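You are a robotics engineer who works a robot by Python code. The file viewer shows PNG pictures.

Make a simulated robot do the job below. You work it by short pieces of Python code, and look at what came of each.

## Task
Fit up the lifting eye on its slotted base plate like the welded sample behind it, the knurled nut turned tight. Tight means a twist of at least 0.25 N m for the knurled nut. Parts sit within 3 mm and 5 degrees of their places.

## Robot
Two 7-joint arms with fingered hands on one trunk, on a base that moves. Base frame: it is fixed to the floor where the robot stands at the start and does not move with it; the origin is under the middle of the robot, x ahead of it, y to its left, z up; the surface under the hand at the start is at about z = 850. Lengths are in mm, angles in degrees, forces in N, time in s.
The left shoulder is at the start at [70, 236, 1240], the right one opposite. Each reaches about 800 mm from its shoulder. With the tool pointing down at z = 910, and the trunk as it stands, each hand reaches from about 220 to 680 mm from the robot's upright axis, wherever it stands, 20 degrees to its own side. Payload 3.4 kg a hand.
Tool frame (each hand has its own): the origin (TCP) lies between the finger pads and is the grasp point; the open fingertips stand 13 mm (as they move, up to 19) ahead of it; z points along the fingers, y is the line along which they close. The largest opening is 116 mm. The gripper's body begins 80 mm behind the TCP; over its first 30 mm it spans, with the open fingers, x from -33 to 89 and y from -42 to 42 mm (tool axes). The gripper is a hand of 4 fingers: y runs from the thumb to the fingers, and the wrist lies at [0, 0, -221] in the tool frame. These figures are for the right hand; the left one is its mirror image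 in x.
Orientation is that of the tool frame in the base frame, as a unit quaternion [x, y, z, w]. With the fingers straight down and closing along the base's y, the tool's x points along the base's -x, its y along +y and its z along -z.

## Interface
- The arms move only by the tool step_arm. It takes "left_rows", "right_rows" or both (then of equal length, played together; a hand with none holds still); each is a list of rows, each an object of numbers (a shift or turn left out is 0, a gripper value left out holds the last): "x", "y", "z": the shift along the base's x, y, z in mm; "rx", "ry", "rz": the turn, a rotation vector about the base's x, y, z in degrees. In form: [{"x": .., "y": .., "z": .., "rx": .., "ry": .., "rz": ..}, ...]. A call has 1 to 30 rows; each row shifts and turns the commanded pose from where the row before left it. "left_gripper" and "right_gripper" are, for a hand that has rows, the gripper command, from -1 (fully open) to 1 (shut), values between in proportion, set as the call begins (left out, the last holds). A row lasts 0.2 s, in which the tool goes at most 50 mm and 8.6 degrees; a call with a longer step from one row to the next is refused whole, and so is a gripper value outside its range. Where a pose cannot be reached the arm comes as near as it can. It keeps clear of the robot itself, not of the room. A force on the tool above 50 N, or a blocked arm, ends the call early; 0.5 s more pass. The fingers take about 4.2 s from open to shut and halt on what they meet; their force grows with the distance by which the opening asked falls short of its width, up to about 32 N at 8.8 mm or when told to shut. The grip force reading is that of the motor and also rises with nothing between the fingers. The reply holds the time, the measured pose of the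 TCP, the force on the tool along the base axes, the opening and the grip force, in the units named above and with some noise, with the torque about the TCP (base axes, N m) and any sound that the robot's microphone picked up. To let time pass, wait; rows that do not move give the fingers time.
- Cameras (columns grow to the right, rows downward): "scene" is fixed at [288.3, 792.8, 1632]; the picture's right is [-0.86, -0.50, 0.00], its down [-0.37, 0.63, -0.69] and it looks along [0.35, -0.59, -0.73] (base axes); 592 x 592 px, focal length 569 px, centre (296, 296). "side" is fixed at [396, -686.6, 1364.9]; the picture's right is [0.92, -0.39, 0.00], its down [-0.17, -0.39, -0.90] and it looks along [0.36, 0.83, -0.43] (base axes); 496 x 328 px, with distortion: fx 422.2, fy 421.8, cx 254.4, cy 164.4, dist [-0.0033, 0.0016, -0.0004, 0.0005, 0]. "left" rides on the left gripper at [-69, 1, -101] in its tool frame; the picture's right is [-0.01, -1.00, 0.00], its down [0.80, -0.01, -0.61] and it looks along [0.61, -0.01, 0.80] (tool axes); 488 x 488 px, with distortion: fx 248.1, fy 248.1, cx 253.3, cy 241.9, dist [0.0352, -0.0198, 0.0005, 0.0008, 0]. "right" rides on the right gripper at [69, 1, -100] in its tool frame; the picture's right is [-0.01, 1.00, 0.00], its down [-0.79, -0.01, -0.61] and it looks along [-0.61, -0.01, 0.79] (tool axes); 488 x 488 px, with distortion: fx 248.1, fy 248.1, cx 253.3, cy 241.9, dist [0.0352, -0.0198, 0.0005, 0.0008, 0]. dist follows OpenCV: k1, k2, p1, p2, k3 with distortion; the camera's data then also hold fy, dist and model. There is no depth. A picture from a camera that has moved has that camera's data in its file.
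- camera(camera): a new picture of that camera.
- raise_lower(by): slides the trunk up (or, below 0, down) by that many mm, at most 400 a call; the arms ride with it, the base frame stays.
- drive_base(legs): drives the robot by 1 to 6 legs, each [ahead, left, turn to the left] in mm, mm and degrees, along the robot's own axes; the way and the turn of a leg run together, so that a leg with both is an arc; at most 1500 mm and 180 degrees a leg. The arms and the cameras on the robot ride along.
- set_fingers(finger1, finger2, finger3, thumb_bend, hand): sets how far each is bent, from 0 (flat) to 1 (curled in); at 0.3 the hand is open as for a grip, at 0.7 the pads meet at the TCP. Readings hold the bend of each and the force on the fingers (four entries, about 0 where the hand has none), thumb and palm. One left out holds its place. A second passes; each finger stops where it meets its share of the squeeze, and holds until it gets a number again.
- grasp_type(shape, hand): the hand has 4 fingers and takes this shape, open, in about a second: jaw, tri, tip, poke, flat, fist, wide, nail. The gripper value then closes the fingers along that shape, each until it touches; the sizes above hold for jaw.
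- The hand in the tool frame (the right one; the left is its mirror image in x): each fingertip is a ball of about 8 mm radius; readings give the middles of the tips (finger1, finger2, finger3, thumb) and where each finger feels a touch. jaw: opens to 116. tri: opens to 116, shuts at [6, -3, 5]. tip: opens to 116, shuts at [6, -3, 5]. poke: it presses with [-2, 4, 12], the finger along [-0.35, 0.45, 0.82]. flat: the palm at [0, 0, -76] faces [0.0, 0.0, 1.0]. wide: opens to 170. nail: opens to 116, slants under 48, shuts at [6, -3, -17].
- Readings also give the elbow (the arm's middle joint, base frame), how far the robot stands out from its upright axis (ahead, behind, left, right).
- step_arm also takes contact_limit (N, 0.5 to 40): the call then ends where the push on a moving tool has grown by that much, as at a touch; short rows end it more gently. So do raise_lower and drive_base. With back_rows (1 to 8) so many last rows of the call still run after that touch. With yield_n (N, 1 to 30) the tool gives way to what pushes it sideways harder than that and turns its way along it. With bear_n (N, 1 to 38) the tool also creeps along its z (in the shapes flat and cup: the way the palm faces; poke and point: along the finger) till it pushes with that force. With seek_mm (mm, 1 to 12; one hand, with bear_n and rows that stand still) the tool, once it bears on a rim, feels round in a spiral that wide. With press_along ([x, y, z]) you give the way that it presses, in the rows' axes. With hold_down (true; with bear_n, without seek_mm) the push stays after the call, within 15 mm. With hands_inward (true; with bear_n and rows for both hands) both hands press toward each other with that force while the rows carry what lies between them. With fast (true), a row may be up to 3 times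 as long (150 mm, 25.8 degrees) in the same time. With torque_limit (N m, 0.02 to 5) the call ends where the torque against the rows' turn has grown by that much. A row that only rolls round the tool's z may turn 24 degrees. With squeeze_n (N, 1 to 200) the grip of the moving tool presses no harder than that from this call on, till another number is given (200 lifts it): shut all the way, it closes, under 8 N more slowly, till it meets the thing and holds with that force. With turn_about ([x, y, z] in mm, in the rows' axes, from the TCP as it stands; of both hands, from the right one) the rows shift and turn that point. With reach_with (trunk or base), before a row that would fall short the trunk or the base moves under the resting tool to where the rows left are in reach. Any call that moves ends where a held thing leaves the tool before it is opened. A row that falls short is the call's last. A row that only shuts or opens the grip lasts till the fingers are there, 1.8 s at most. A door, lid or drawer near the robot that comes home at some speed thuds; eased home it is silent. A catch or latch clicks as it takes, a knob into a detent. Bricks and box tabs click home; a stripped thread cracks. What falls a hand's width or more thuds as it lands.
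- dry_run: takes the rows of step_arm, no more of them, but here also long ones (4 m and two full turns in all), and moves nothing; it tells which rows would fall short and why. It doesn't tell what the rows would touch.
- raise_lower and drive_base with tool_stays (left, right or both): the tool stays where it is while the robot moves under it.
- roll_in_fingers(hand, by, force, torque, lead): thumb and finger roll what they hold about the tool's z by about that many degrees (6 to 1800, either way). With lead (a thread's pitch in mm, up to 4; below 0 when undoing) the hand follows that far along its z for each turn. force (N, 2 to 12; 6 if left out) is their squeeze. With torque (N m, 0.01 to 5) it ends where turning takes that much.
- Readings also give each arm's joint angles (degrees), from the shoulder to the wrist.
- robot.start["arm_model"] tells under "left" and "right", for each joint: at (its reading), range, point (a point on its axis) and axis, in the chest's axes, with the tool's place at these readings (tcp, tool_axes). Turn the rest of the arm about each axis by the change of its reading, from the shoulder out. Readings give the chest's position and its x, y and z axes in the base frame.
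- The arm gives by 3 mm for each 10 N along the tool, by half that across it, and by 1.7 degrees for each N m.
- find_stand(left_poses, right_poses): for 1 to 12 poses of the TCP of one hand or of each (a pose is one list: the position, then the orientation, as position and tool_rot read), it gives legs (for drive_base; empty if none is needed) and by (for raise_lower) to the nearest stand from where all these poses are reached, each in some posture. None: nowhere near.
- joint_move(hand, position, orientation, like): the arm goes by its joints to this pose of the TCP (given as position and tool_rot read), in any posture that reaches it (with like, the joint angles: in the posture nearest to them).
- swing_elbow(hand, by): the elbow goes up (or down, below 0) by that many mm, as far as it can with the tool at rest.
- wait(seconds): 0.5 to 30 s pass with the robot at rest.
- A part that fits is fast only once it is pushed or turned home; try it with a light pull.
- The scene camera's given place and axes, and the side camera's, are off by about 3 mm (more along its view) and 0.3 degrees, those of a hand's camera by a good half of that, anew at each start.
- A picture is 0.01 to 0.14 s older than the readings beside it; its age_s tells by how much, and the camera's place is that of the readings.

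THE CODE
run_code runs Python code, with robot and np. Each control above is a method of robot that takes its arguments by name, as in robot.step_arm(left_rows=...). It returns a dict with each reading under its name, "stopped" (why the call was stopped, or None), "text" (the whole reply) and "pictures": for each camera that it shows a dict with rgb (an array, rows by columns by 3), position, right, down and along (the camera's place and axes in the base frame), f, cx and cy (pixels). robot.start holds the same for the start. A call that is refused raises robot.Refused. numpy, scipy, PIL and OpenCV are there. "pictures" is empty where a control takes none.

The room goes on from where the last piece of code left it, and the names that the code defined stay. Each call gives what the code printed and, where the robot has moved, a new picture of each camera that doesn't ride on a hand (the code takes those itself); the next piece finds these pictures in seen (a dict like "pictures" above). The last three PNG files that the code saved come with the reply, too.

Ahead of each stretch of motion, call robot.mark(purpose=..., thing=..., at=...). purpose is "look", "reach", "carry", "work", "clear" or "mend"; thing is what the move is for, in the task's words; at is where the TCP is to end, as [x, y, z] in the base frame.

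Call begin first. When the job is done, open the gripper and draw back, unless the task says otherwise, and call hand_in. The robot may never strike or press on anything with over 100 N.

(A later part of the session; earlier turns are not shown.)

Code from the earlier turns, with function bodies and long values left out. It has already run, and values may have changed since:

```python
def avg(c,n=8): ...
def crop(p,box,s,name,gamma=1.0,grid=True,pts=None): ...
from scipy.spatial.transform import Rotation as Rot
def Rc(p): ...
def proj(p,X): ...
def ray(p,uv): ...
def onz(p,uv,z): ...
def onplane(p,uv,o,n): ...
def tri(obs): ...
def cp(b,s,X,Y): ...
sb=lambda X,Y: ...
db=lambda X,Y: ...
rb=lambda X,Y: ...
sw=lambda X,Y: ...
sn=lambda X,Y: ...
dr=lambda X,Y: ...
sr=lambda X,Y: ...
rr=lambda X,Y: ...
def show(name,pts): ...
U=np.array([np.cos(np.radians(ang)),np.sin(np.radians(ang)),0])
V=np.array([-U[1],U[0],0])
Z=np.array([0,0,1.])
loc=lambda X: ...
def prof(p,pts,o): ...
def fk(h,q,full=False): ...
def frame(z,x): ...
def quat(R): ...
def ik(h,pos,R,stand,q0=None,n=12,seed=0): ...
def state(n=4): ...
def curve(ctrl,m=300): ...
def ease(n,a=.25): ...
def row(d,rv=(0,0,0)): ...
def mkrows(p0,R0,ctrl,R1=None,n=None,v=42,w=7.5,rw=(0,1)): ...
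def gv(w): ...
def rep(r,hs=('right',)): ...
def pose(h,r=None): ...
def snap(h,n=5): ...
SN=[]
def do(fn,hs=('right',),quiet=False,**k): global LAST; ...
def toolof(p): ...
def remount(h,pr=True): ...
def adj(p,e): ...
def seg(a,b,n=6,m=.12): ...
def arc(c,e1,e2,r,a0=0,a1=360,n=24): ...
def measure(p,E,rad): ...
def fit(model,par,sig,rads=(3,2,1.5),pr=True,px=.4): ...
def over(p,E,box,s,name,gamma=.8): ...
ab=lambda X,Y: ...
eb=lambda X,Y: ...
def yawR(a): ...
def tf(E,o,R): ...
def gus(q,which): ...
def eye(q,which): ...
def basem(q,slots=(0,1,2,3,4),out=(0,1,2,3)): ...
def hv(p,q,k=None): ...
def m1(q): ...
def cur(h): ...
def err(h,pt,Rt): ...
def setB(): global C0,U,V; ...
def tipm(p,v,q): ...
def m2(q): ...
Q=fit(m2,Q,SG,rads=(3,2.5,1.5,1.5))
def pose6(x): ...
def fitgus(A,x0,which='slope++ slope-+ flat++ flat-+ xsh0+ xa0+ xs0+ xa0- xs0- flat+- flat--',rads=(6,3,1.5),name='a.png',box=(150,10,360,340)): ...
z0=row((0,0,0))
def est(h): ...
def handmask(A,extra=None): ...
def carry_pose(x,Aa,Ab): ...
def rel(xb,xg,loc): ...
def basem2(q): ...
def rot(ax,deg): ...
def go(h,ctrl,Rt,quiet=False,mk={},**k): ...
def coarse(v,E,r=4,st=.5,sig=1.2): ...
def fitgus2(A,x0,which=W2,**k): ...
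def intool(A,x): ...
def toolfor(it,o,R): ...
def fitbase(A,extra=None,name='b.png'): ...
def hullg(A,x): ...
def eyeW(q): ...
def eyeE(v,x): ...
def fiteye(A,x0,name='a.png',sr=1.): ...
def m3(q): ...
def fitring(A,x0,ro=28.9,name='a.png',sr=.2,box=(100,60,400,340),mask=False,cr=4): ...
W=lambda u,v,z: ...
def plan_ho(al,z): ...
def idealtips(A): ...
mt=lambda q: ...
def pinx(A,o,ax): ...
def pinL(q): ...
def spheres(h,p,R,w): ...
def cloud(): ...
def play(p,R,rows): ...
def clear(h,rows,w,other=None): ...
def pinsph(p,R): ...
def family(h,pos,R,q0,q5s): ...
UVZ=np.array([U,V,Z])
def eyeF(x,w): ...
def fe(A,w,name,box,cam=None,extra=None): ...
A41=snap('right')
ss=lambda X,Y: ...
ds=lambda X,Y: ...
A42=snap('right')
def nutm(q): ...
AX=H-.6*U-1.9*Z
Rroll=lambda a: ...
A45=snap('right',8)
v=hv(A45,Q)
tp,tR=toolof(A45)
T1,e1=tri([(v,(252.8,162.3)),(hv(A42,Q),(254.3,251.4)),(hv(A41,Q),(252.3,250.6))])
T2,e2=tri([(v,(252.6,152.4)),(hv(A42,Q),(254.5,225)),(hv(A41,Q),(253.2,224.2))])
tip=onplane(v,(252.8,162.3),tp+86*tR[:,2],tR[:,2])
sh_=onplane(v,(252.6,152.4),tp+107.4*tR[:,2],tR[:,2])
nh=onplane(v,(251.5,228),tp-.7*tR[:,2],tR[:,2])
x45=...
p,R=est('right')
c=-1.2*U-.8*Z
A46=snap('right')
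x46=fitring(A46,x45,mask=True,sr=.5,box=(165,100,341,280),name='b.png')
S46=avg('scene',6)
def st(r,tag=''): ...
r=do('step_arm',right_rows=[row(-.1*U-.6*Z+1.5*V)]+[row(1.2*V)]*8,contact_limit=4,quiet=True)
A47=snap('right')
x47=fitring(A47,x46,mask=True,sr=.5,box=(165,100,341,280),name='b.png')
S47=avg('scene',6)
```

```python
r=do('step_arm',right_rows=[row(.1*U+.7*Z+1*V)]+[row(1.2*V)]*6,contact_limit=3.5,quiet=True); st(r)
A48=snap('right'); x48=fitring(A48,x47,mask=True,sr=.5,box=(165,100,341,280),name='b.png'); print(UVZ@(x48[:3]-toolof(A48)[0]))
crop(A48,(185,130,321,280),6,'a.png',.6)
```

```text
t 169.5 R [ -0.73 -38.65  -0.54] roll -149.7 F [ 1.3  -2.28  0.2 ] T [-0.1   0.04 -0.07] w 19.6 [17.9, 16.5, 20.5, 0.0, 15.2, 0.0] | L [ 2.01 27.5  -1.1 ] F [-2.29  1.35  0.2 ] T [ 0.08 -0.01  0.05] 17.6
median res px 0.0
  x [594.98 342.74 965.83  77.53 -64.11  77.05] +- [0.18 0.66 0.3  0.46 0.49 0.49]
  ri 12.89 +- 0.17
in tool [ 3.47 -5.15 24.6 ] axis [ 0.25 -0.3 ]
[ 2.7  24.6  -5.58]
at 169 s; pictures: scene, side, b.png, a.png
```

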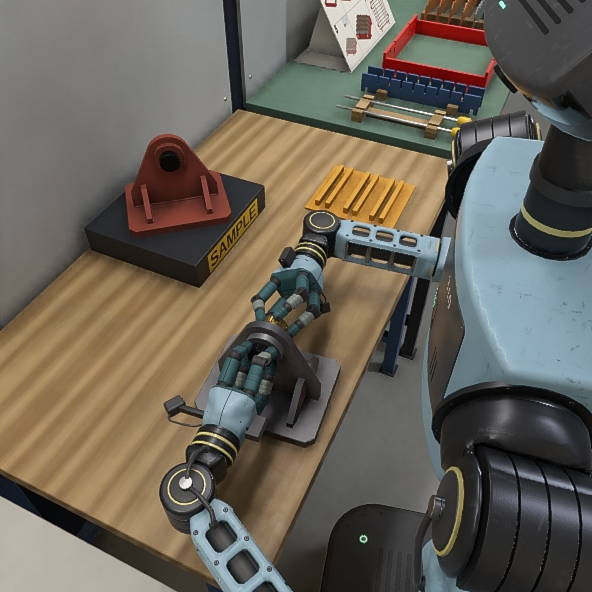

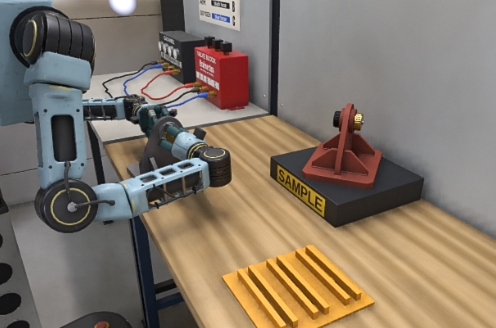

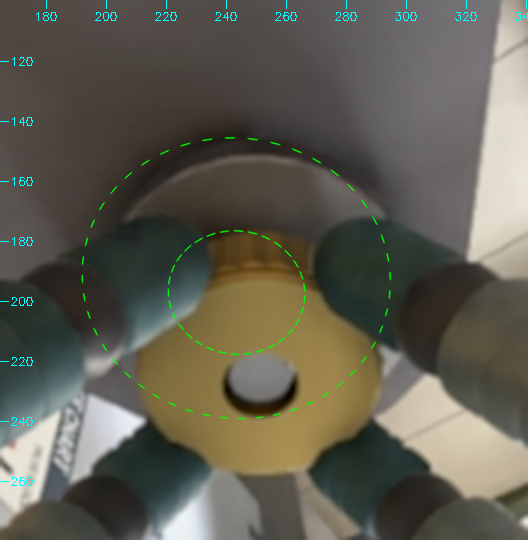

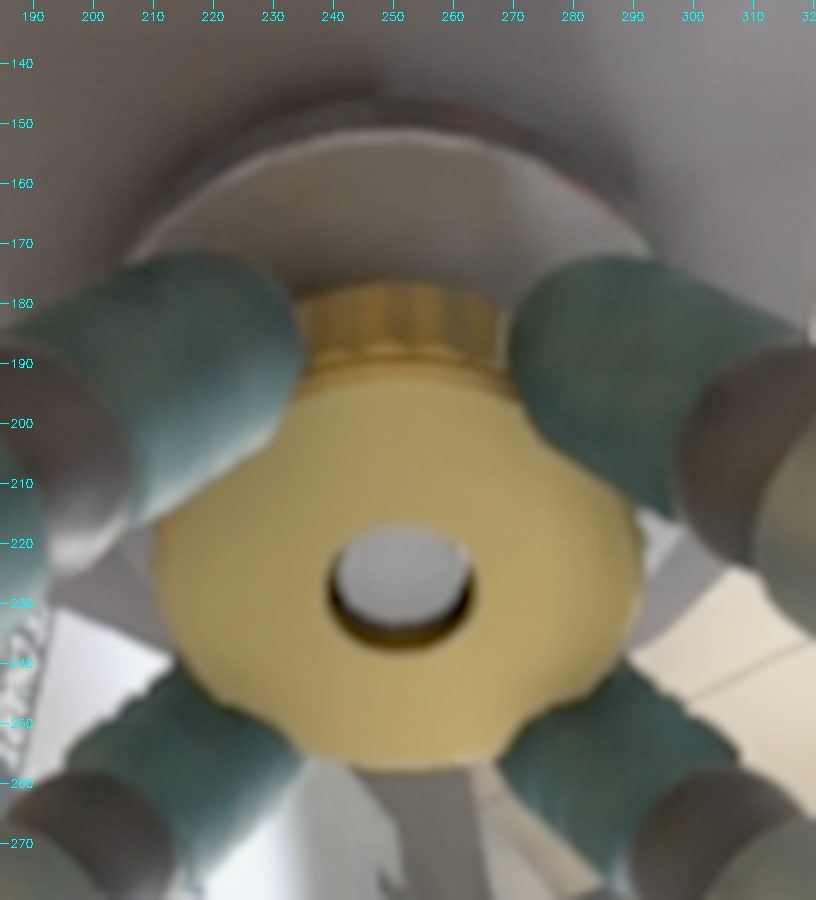

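```python
robot.mark(purpose='work',thing='knurled nut, turned tight',at=(AX-33*V).tolist())
L10=snap('left')
def rollrows(tot,ramp=True):
    s=np.sign(tot); t=abs(tot); n=int(np.ceil((t-24)/23.5)); a=[12]+[(t-24)/n]*n+[12]; return [row((0,0,0),s*x*V) for x in a]
r=do('step_arm',right_rows=rollrows(312),bear_n=3,torque_limit=0.3,quiet=True); st(r); print(r['right_joint angles'])
A49=snap('right'); L11=snap('left')
crop(A49,(185,130,321,280),6,'a.png',.6); crop(np.hstack([L10['rgb'][140:280,185:315],L11['rgb'][140:280,185:315]]),(0,0,260,140),4,'b.png',.45,grid=False)
```

```text
t 173.2 R [ -0.94 -38.58  -0.52] roll 162.5 F [ 1.46 -0.89 -2.3 ] T [-0.09 -0.02 -0.08] w 20.2 [19.2, 16.3, 21.3, 0.0, 18.2, 0.1] | L [ 2.1  27.46 -1.15] F [-1.67  2.45 -0.7 ] T [ 0.07  0.05 -0.03] 17.5
[-12.5, 65.4, -26.4, 111.1, 158.8, -53.8, 132.3]
at 173 s; pictures: scene, side, a.png, b.png
```

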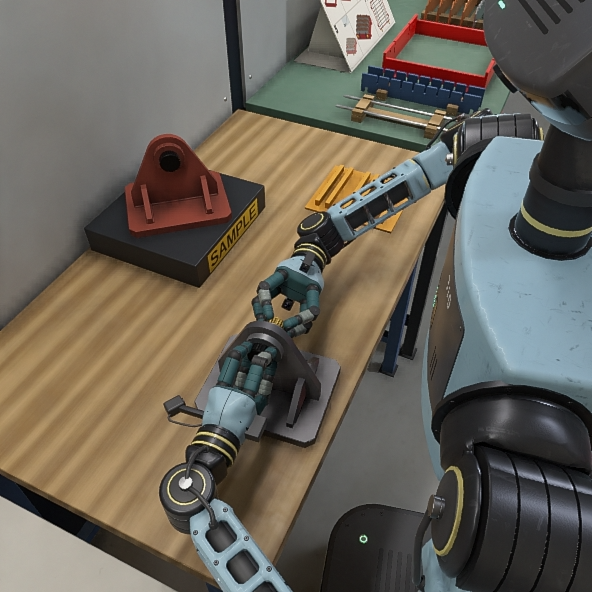

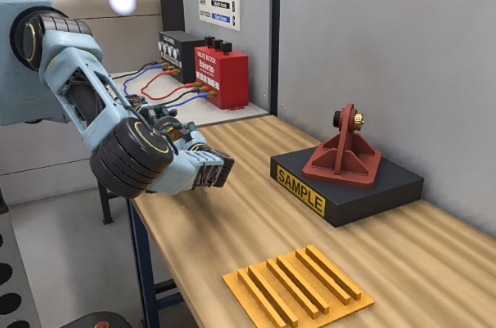

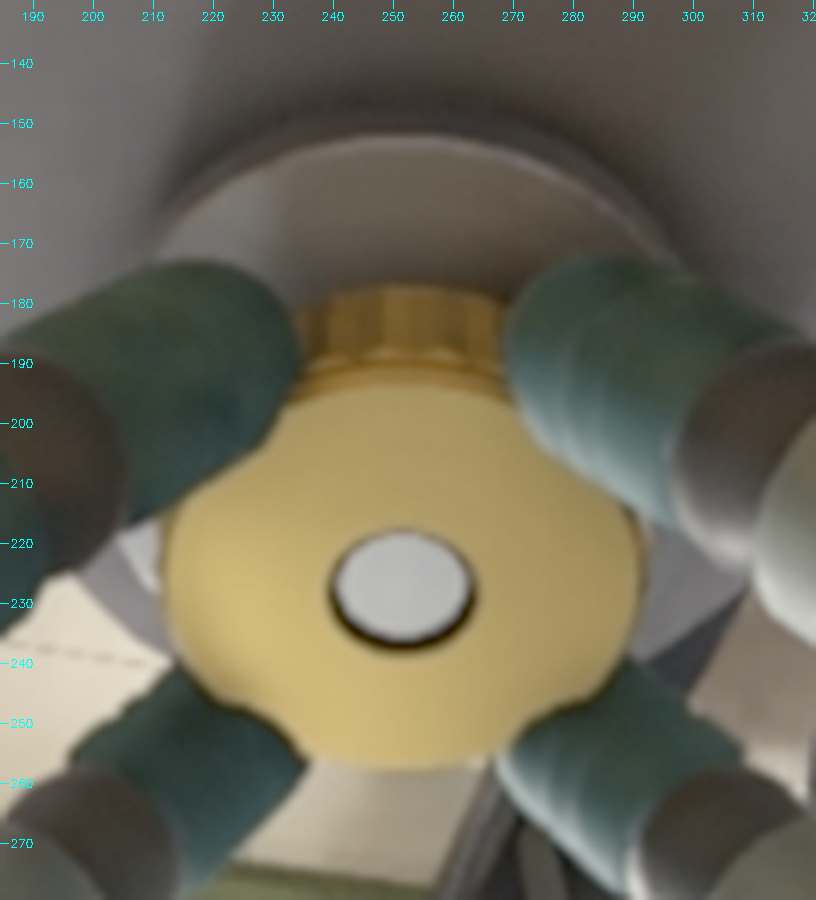

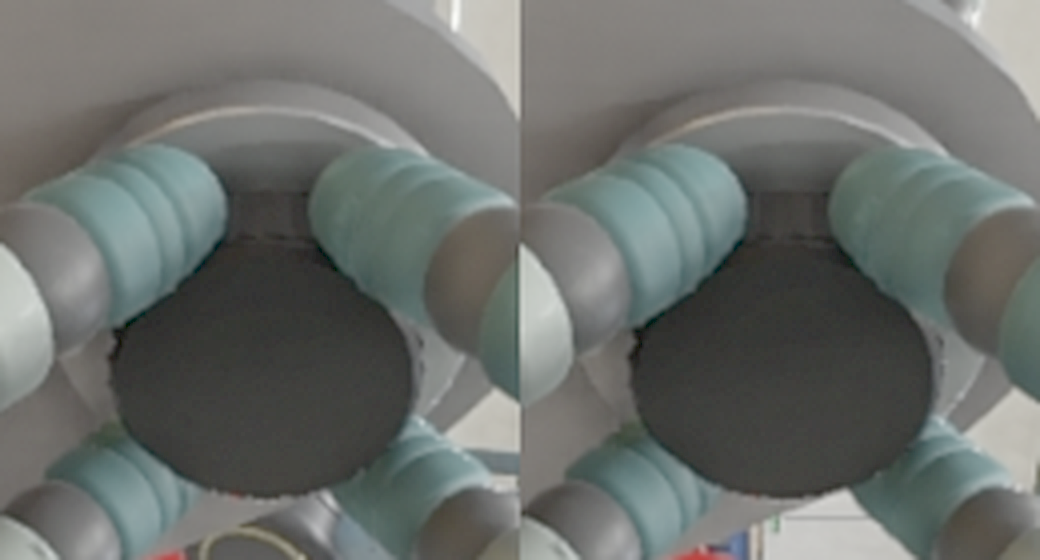

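```python
def stroke(back,fwd,tl=0.25,name='a.png'):
    r=do('step_arm',right_rows=[z0]*3+rollrows(-back),right_gripper=gv(35),quiet=True); st(r,'back')
    assert r['stopped'] is None
    r=do('step_arm',right_rows=[z0]*5+rollrows(fwd),right_gripper=1,bear_n=2.5,torque_limit=tl,quiet=True); a=st(r,'fwd'); print(r['right_joint angles'])
    A=snap('right'); crop(A,(185,130,321,280),5,name,.6); return r,a
r,a=stroke(312,312)
if r['stopped'] is None: r,a=stroke(312,312,name='b.png')
L12=snap('left'); crop(np.hstack([L10['rgb'][140:280,185:315],L12['rgb'][140:280,185:315]]),(0,0,260,140),4,'c.png',.45,grid=False)
```

```text
back t 178.1 R [  0.15 -37.29  -0.64] roll -149.6 F [-0.47  0.19  0.3 ] T [-0.01  0.03 -0.02] w 36.3 [0.1, 0.0, 0.0, 0.1, 0.0, 0.0] | L [ 2.07 27.45 -1.08] F [-0.35 -0.24 -0.5 ] T [ 0.08  0.06 -0.03] 17.2
fwd t 184.3 R [ -0.22 -33.68  -1.73] roll 162.2 F [ 0.58 -1.23 -0.2 ] T [ 0.   -0.03  0.  ] w 18.4 [17.7, 17.2, 16.4, 0.1, 15.4, 0.0] | L [ 2.17 27.46 -1.1 ] F [-1.68  1.34 -0.2 ] T [ 0.11  0.02 -0.04] 17.2
[-18.3, 56.1, -15.9, 110.9, 146.6, -57.4, 141.4]
back t 189.1 R [  0.4  -32.74  -0.87] roll -149.7 F [-0.65 -0.18 -0.2 ] T [0.   0.   0.03] w 36.5 [0.1, 0.1, 0.0, 0.1, 0.1, 0.1] | L [ 2.08 27.45 -1.07] F [0.35 0.24 0.2 ] T [ 0.11 -0.03  0.02] 17.2
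fwd t 195.1 R [ -0.42 -30.72  -1.23] roll 162.3 F [ 2.59 -1.92 -0.1 ] T [ 0.02 -0.07 -0.07] w 20.2 [17.5, 15.8, 20.1, 0.1, 17.0, 0.0] | L [ 2.1  27.32 -1.07] F [-1.27  1.36 -0.7 ] T [ 0.09 -0.02 -0.05] 17.3
[-19.0, 53.3, -13.8, 111.4, 142.5, -58.2, 144.6]
at 195 s; pictures: scene, side, a.png, b.png, c.png
```

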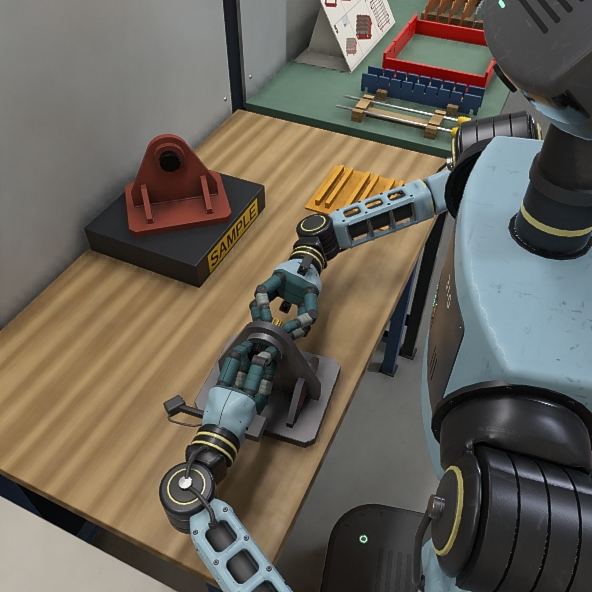

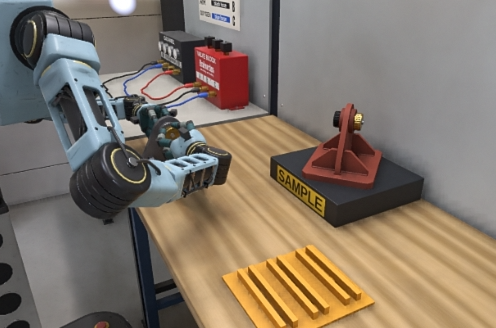

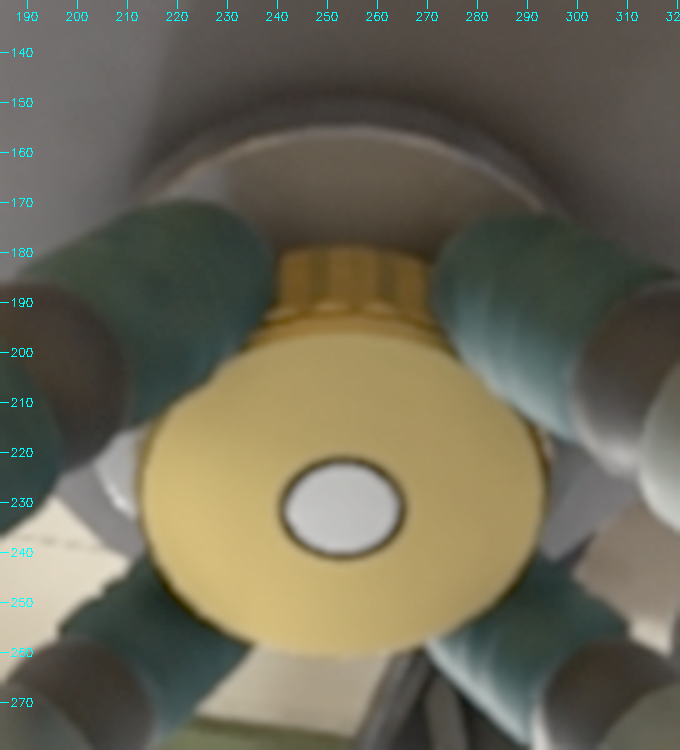

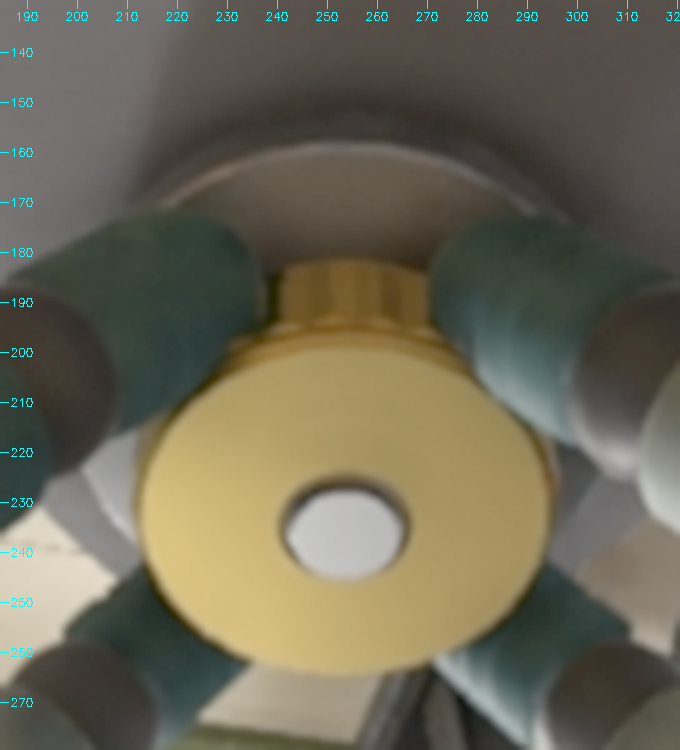

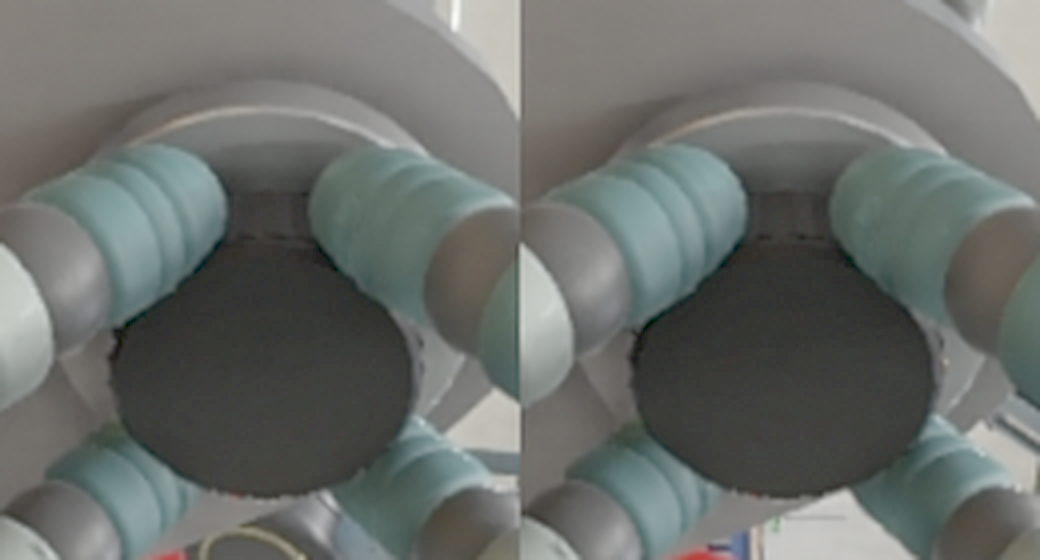

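```python
def leadrows(rows):
    out=[]
    for w in rows:
        rv=np.array([w['rx'],w['ry'],w['rz']]); out.append(row(rv/360*1.75,rv))
    return out
def stroke(back,fwd,tl=0.25,name='a.png',sh=np.zeros(3)):
    r=do('step_arm',right_rows=[z0,z0,row(sh*.5),row(sh*.5)][:4 if sh.any() else 3]+rollrows(-back),right_gripper=gv(35),quiet=True); st(r,'back')
    assert r['stopped'] is None
    r=do('step_arm',right_rows=[z0]*5+leadrows(rollrows(fwd)),right_gripper=1,torque_limit=tl,quiet=True); a=st(r,'fwd'); print(r['right_joint angles'])
    A=snap('right'); crop(A,(185,130,321,280),5,name,.6); return r,a
r,a=stroke(312,312,sh=-5*V+.2*U)
L13=snap('left'); crop(np.hstack([L10['rgb'][140:280,185:315],L13['rgb'][140:280,185:315]]),(0,0,260,140),4,'c.png',.45,grid=False)
```

```text
back t 200.1 R [ -0.38 -33.33  -0.35] roll -149.7 F [-0.23 -0.16  0.1 ] T [ 0.    0.01 -0.01] w 35.6 [0.0, 0.0, 0.0, 0.0, 0.0, 0.1] | L [ 2.   27.36 -1.13] F [-0.31 -0.04 -0.1 ] T [ 0.11 -0.04  0.03] 17.2
fwd t 205.5 R [  0.63 -31.51  -0.89] roll 162.3 F [-1.09  1.22  0.7 ] T [-0.06 -0.06  0.  ] w 20.4 [19.0, 15.0, 18.8, 0.1, 15.5, 0.0] | L [ 2.12 27.16 -1.03] F [-0.35 -0.75  0.2 ] T [0.14 0.02 0.02] 17.2
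[-19.8, 52.2, -12.4, 111.2, 141.5, -58.9, 145.3]
at 205 s; pictures: scene, side, a.png, c.png
```

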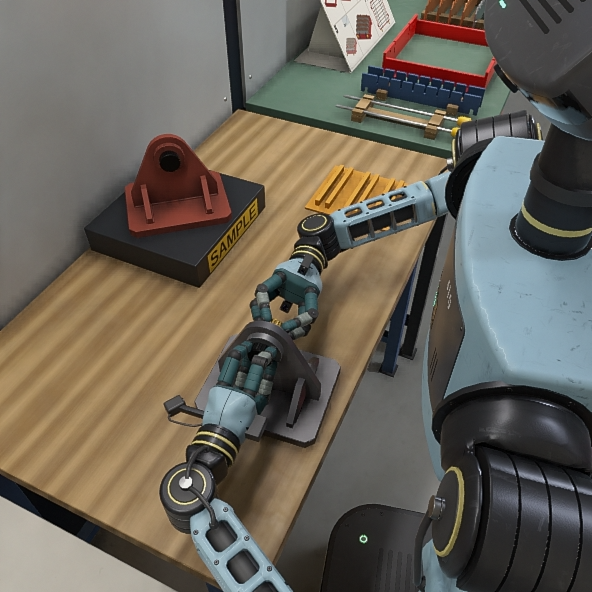

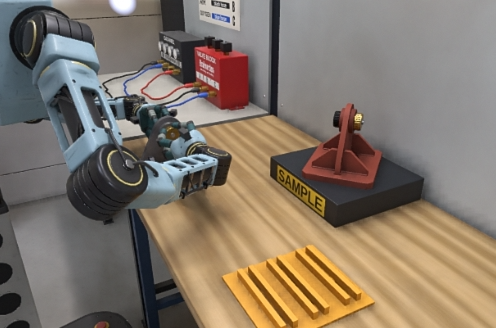

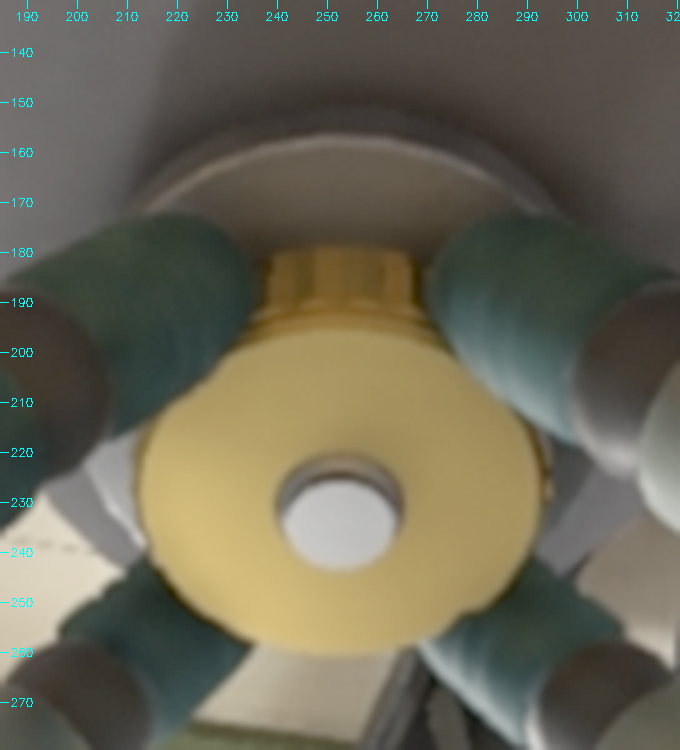

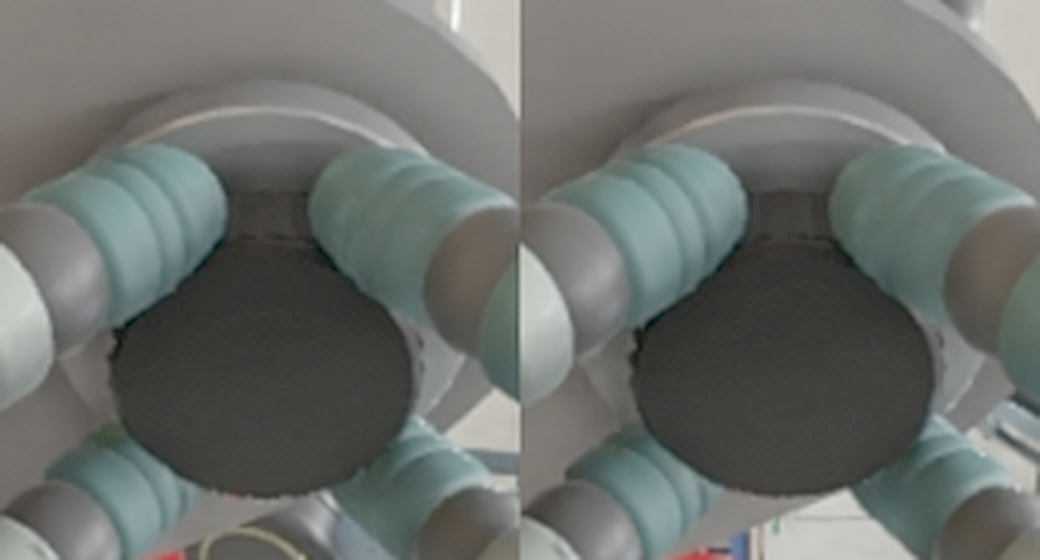

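```python
def stroke2(back,fwd,tl=0.2,name='a.png',sh=np.zeros(3),n=20,sq=10):
    r=do('step_arm',right_rows=[z0,z0,row(sh)]+rollrows(-back),right_gripper=gv(35),quiet=True); st(r,'back')
    assert r['stopped'] is None
    r=do('step_arm',right_rows=[z0]*5+leadrows([row((0,0,0),fwd/n*V)]*n),right_gripper=1,squeeze_n=sq,torque_limit=tl,quiet=True); a=st(r,'fwd'); print(r['right_joint angles'],r['left_finger forces'])
    A=snap('right'); crop(A,(185,130,321,280),5,name,.6); return r,a
r,a=stroke2(312,312,sh=-1.8*V)
L14=snap('left'); crop(np.hstack([L10['rgb'][140:280,185:315],L14['rgb'][140:280,185:315]]),(0,0,260,140),4,'c.png',.45,grid=False)
```

```text
back t 210.3 R [  0.67 -33.81  -1.48] roll -150.0 F [ 0.39 -0.07 -0.1 ] T [ 0.02  0.01 -0.02] w 35.1 [0.1, 0.0, 0.0, 0.0, 0.0, 0.0] | L [ 2.06 27.35 -1.08] F [-0.44  0.39 -0.5 ] T [ 0.07 -0.01  0.  ] 17.2
fwd t 215.9 R [  0.22 -32.4   -1.2 ] roll 86.4 F [ 0.66  0.28 -0.2 ] T [0.01 0.39 0.01] w 18.8 [12.6, 18.8, 9.3, 0.0, 13.2, 0.0] | L [ 2.15 27.49 -1.14] F [-0.8  -0.46  2.3 ] T [ 0.09 -0.03  0.06] 17.5
    stopped in row 22 (right hand): the torque grew by the amount asked; the commanded pose is now the measured one
[-22.1, 36.5, -1.1, 111.0, 125.1, -69.9, 80.6] [23.5, 27.8, 29.0, 0.1, 24.0, 0.0]
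at 216 s; pictures: scene, side, a.png, c.png
```

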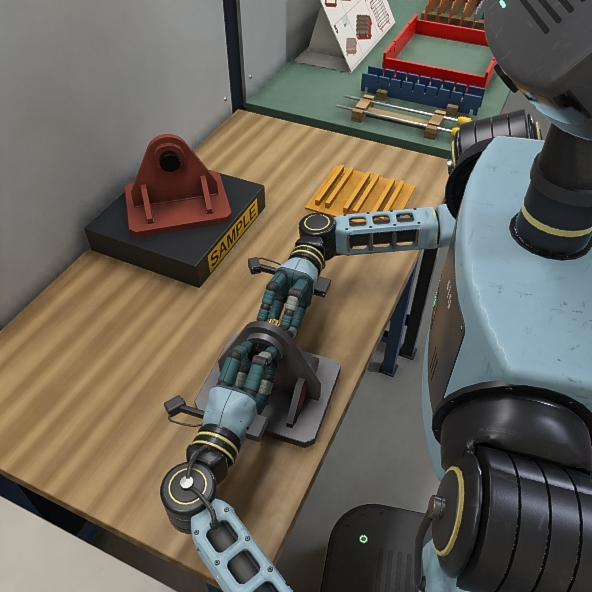

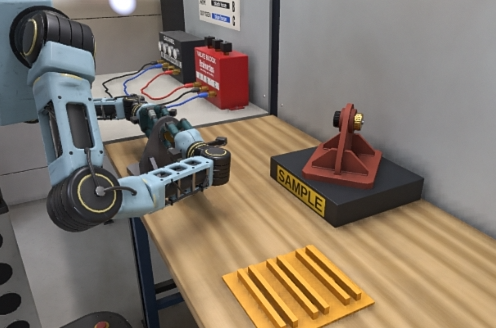

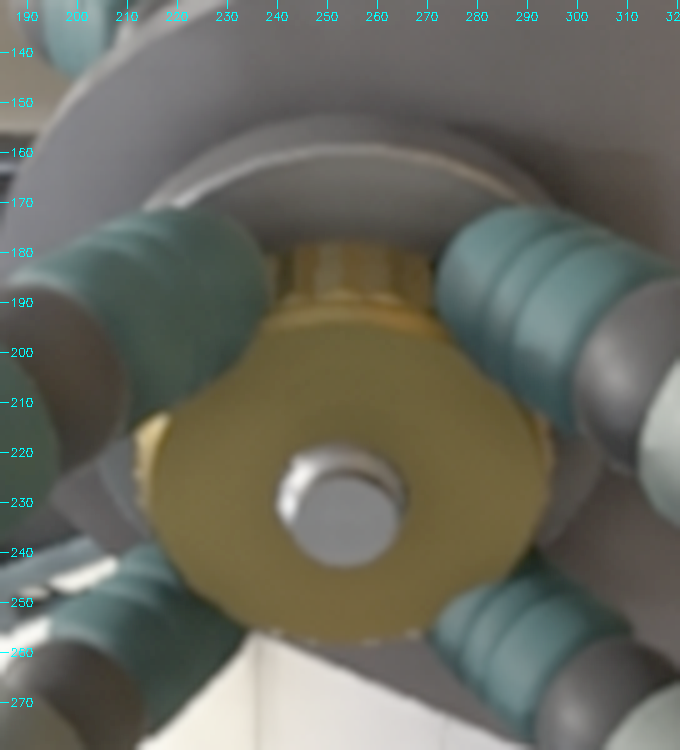

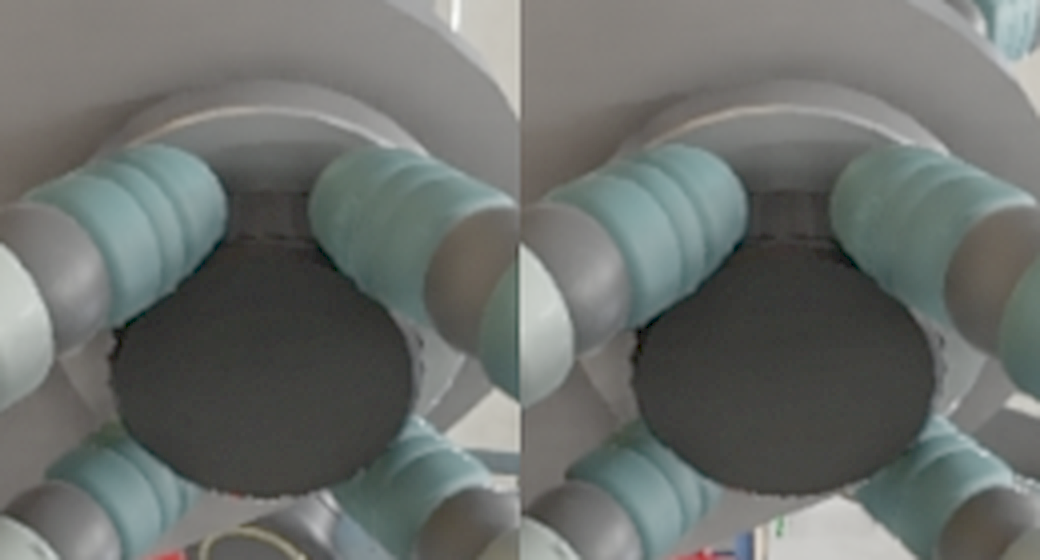

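```python
A50=SN[-2]
for i in range(5):
    r=do('step_arm',right_rows=[row((0,0,0),1.5*V)]*2,quiet=True); st(r,i)
    T=(UVZ@r['right_ft_torque'])[1]
    if T<-.42 or r['stopped']: break
A51=snap('right'); L15=snap('left')
crop(np.hstack([A50['rgb'][140:280,185:315],A51['rgb'][140:280,185:315]]),(0,0,260,140),4,'a.png',.7,grid=False)
crop(np.hstack([L14['rgb'][140:280,185:315],L15['rgb'][140:280,185:315]]),(0,0,260,140),4,'c.png',.45,grid=False)
```

```text
0 t 216.9 R [  0.43 -32.4   -1.52] roll 89.2 F [ 1.95 -0.47  1.3 ] T [0.   0.07 0.  ] w 19.2 [13.1, 14.1, 11.3, 0.0, 11.5, 0.1] | L [ 2.13 27.45 -1.18] F [-0.22  0.45  2.1 ] T [ 0.07 -0.    0.04] 17.5
1 t 217.9 R [  0.45 -32.24  -1.31] roll 92.2 F [ 1.71 -0.12  0.3 ] T [-0.02 -0.11  0.03] w 20.1 [13.1, 9.6, 12.5, 0.0, 8.6, 0.0] | L [ 2.17 27.39 -1.18] F [ 0.36 -0.27  2.8 ] T [0.06 0.01 0.09] 17.5
2 t 218.9 R [  0.96 -32.39  -1.69] roll 94.8 F [-0.43  1.51  1.1 ] T [ 0.01 -0.3   0.04] w 20.5 [14.8, 8.4, 16.2, 0.0, 9.1, 0.1] | L [ 2.12 27.2  -1.17] F [ 1.25 -1.46  2.9 ] T [0.07 0.02 0.06] 17.5
3 t 219.9 R [  0.53 -32.78  -0.9 ] roll 97.5 F [-0.31  1.59  0.6 ] T [-0.02 -0.41 -0.02] w 20.4 [17.5, 8.2, 18.7, 0.1, 8.4, 0.0] | L [ 2.11 27.21 -1.17] F [ 0.76 -1.88  2.5 ] T [ 0.11 -0.    0.11] 17.5
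4 t 220.9 R [  0.72 -32.08   0.03] roll 100.4 F [ 0.77 -0.25  1.  ] T [-0.05 -0.51 -0.03] w 20.8 [20.3, 8.2, 19.3, 0.0, 7.8, 0.1] | L [ 2.15 27.41 -1.24] F [ 0.06 -0.22  1.9 ] T [0.07 0.01 0.01] 17.5
at 221 s; pictures: scene, side, a.png, c.png
```

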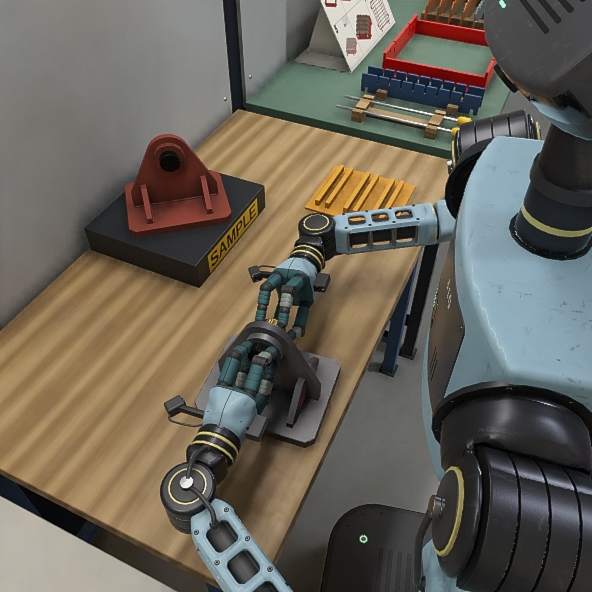

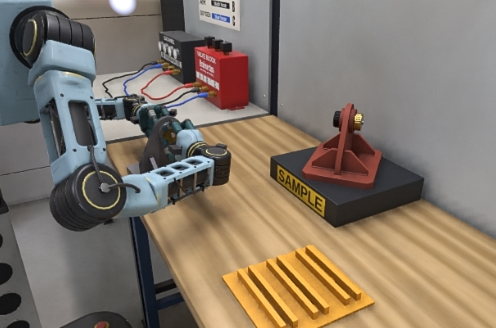

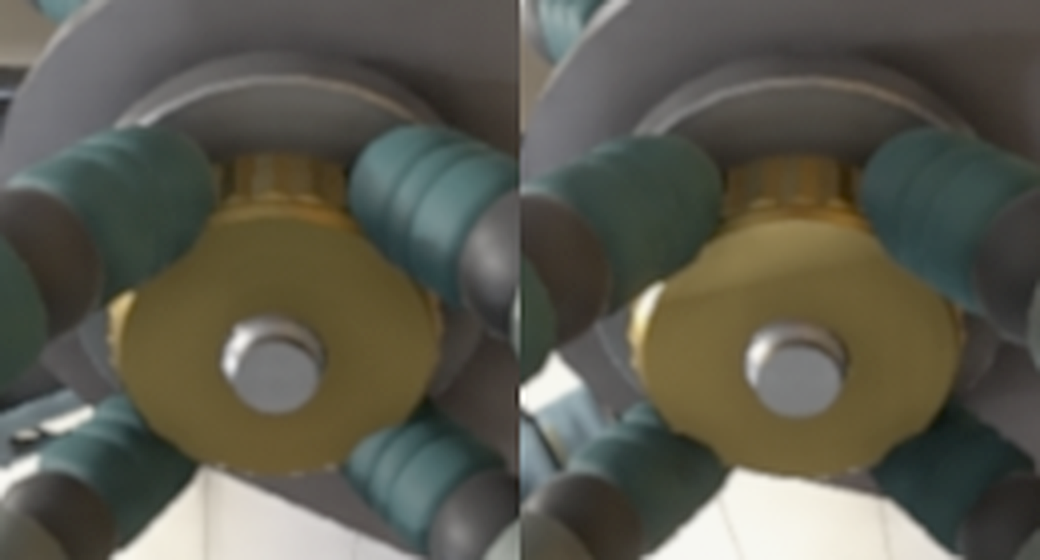

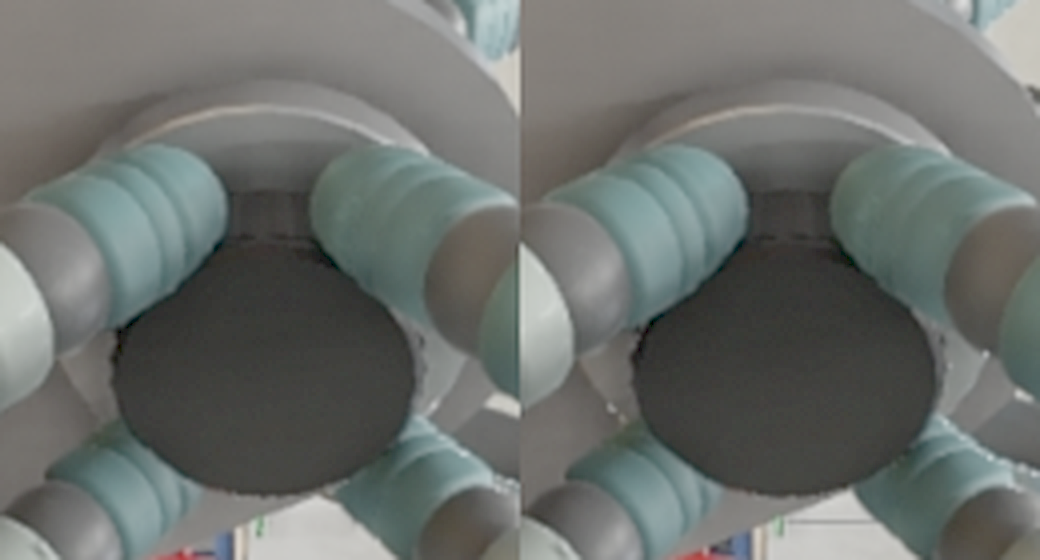

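```python
print(r['right_touch'])
p,R=est('right'); pl,Rl=est('left')
robot.mark(purpose='clear',thing='finished lifting eye',at=(p-140*V+45*Z).tolist())
r=do('step_arm',right_rows=[z0]*3,right_gripper=gv(60),quiet=True); st(r,'open R')
assert r['right_gripper_width']>33
r=do('step_arm',left_rows=[z0]*3,left_gripper=gv(60),quiet=True); st(r,'open L'); print(r['left_finger forces'])
assert r['left_gripper_width']>30
p,R=est('right'); pl,Rl=est('left')
rr_=mkrows(p,R,[p-70*V,p-140*V+45*Z],None,n=9); rl_=mkrows(pl,Rl,[pl+70*V,pl+140*V+45*Z],None,n=9)
d=robot.dry_run(right_rows=rr_,left_rows=rl_); print(d['text'])
if 'every row is in reach' in d['text']:
    r=do('step_arm',right_rows=rr_,left_rows=rl_,right_gripper=-1,left_gripper=-1,quiet=True); st(r,'back')
A52=snap('right',8); L16=snap('left',8); S52=avg('scene',8); D52=avg('side',8)
crop(A52,(90,40,420,340),3,'a.png',.7); crop(L16,(40,20,370,320),3,'b.png',.7); crop(S52,(190,295,345,450),6,'c.png',.6)
```

```text
[[14.6, 11.6, 3.4], [-14.9, 13.9, 2.4], [-15.6, -11.7, 3.4], [13.9, -11.7, 3.7]]
open R t 222.9 R [  0.8  -33.47  -1.01] roll 101.2 F [ 0.12 -0.18 -0.25] T [0.   0.   0.03] w 59.7 [0.0, 0.0, 0.0, 0.0, 0.0, 0.1] | L [ 2.17 27.5  -1.2 ] F [ 0.31 -0.08  2.43] T [0.05 0.02 0.02] 17.5
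open L t 224.9 R [  0.8  -33.47  -1.01] roll 101.2 F [ 0.05 -0.06 -0.12] T [0.   0.   0.03] w 59.7 [0.0, 0.0, 0.0, 0.0, 0.0, 0.0] | L [ 2.67 27.06 -2.08] F [0.31 0.2  0.55] T [-0.04  0.02 -0.03] 60.5
[0.0, 0.0, 0.0, 0.0, 0.0, 0.0]
every row is in reach
left fingertips at the last pose, as now bent (base frame): [[582.0, 520.0, 977.0], [544.0, 512.0, 977.0], [544.0, 515.0, 1053.0], [580.0, 521.0, 1053.0]]
right fingertips at the last pose, as now bent (base frame): [[635.0, 193.0, 974.0], [599.0, 187.0, 982.0], [613.0, 189.0, 1056.0], [649.0, 196.0, 1049.0]]
back t 227.3 R [   1.1  -173.64   42.57] roll 101.2 F [ 0.22 -0.45  0.  ] T [-0.01 -0.01 -0.02] w 115.9 [0.1, 0.0, 0.1, 0.1, 0.0, 0.0] | L [  2.21 167.31  43.46] F [ 0.79 -0.66  0.5 ] T [-0.   -0.02  0.01] 114.9
at 227 s; pictures: scene, side, a.png, b.png, c.png
```

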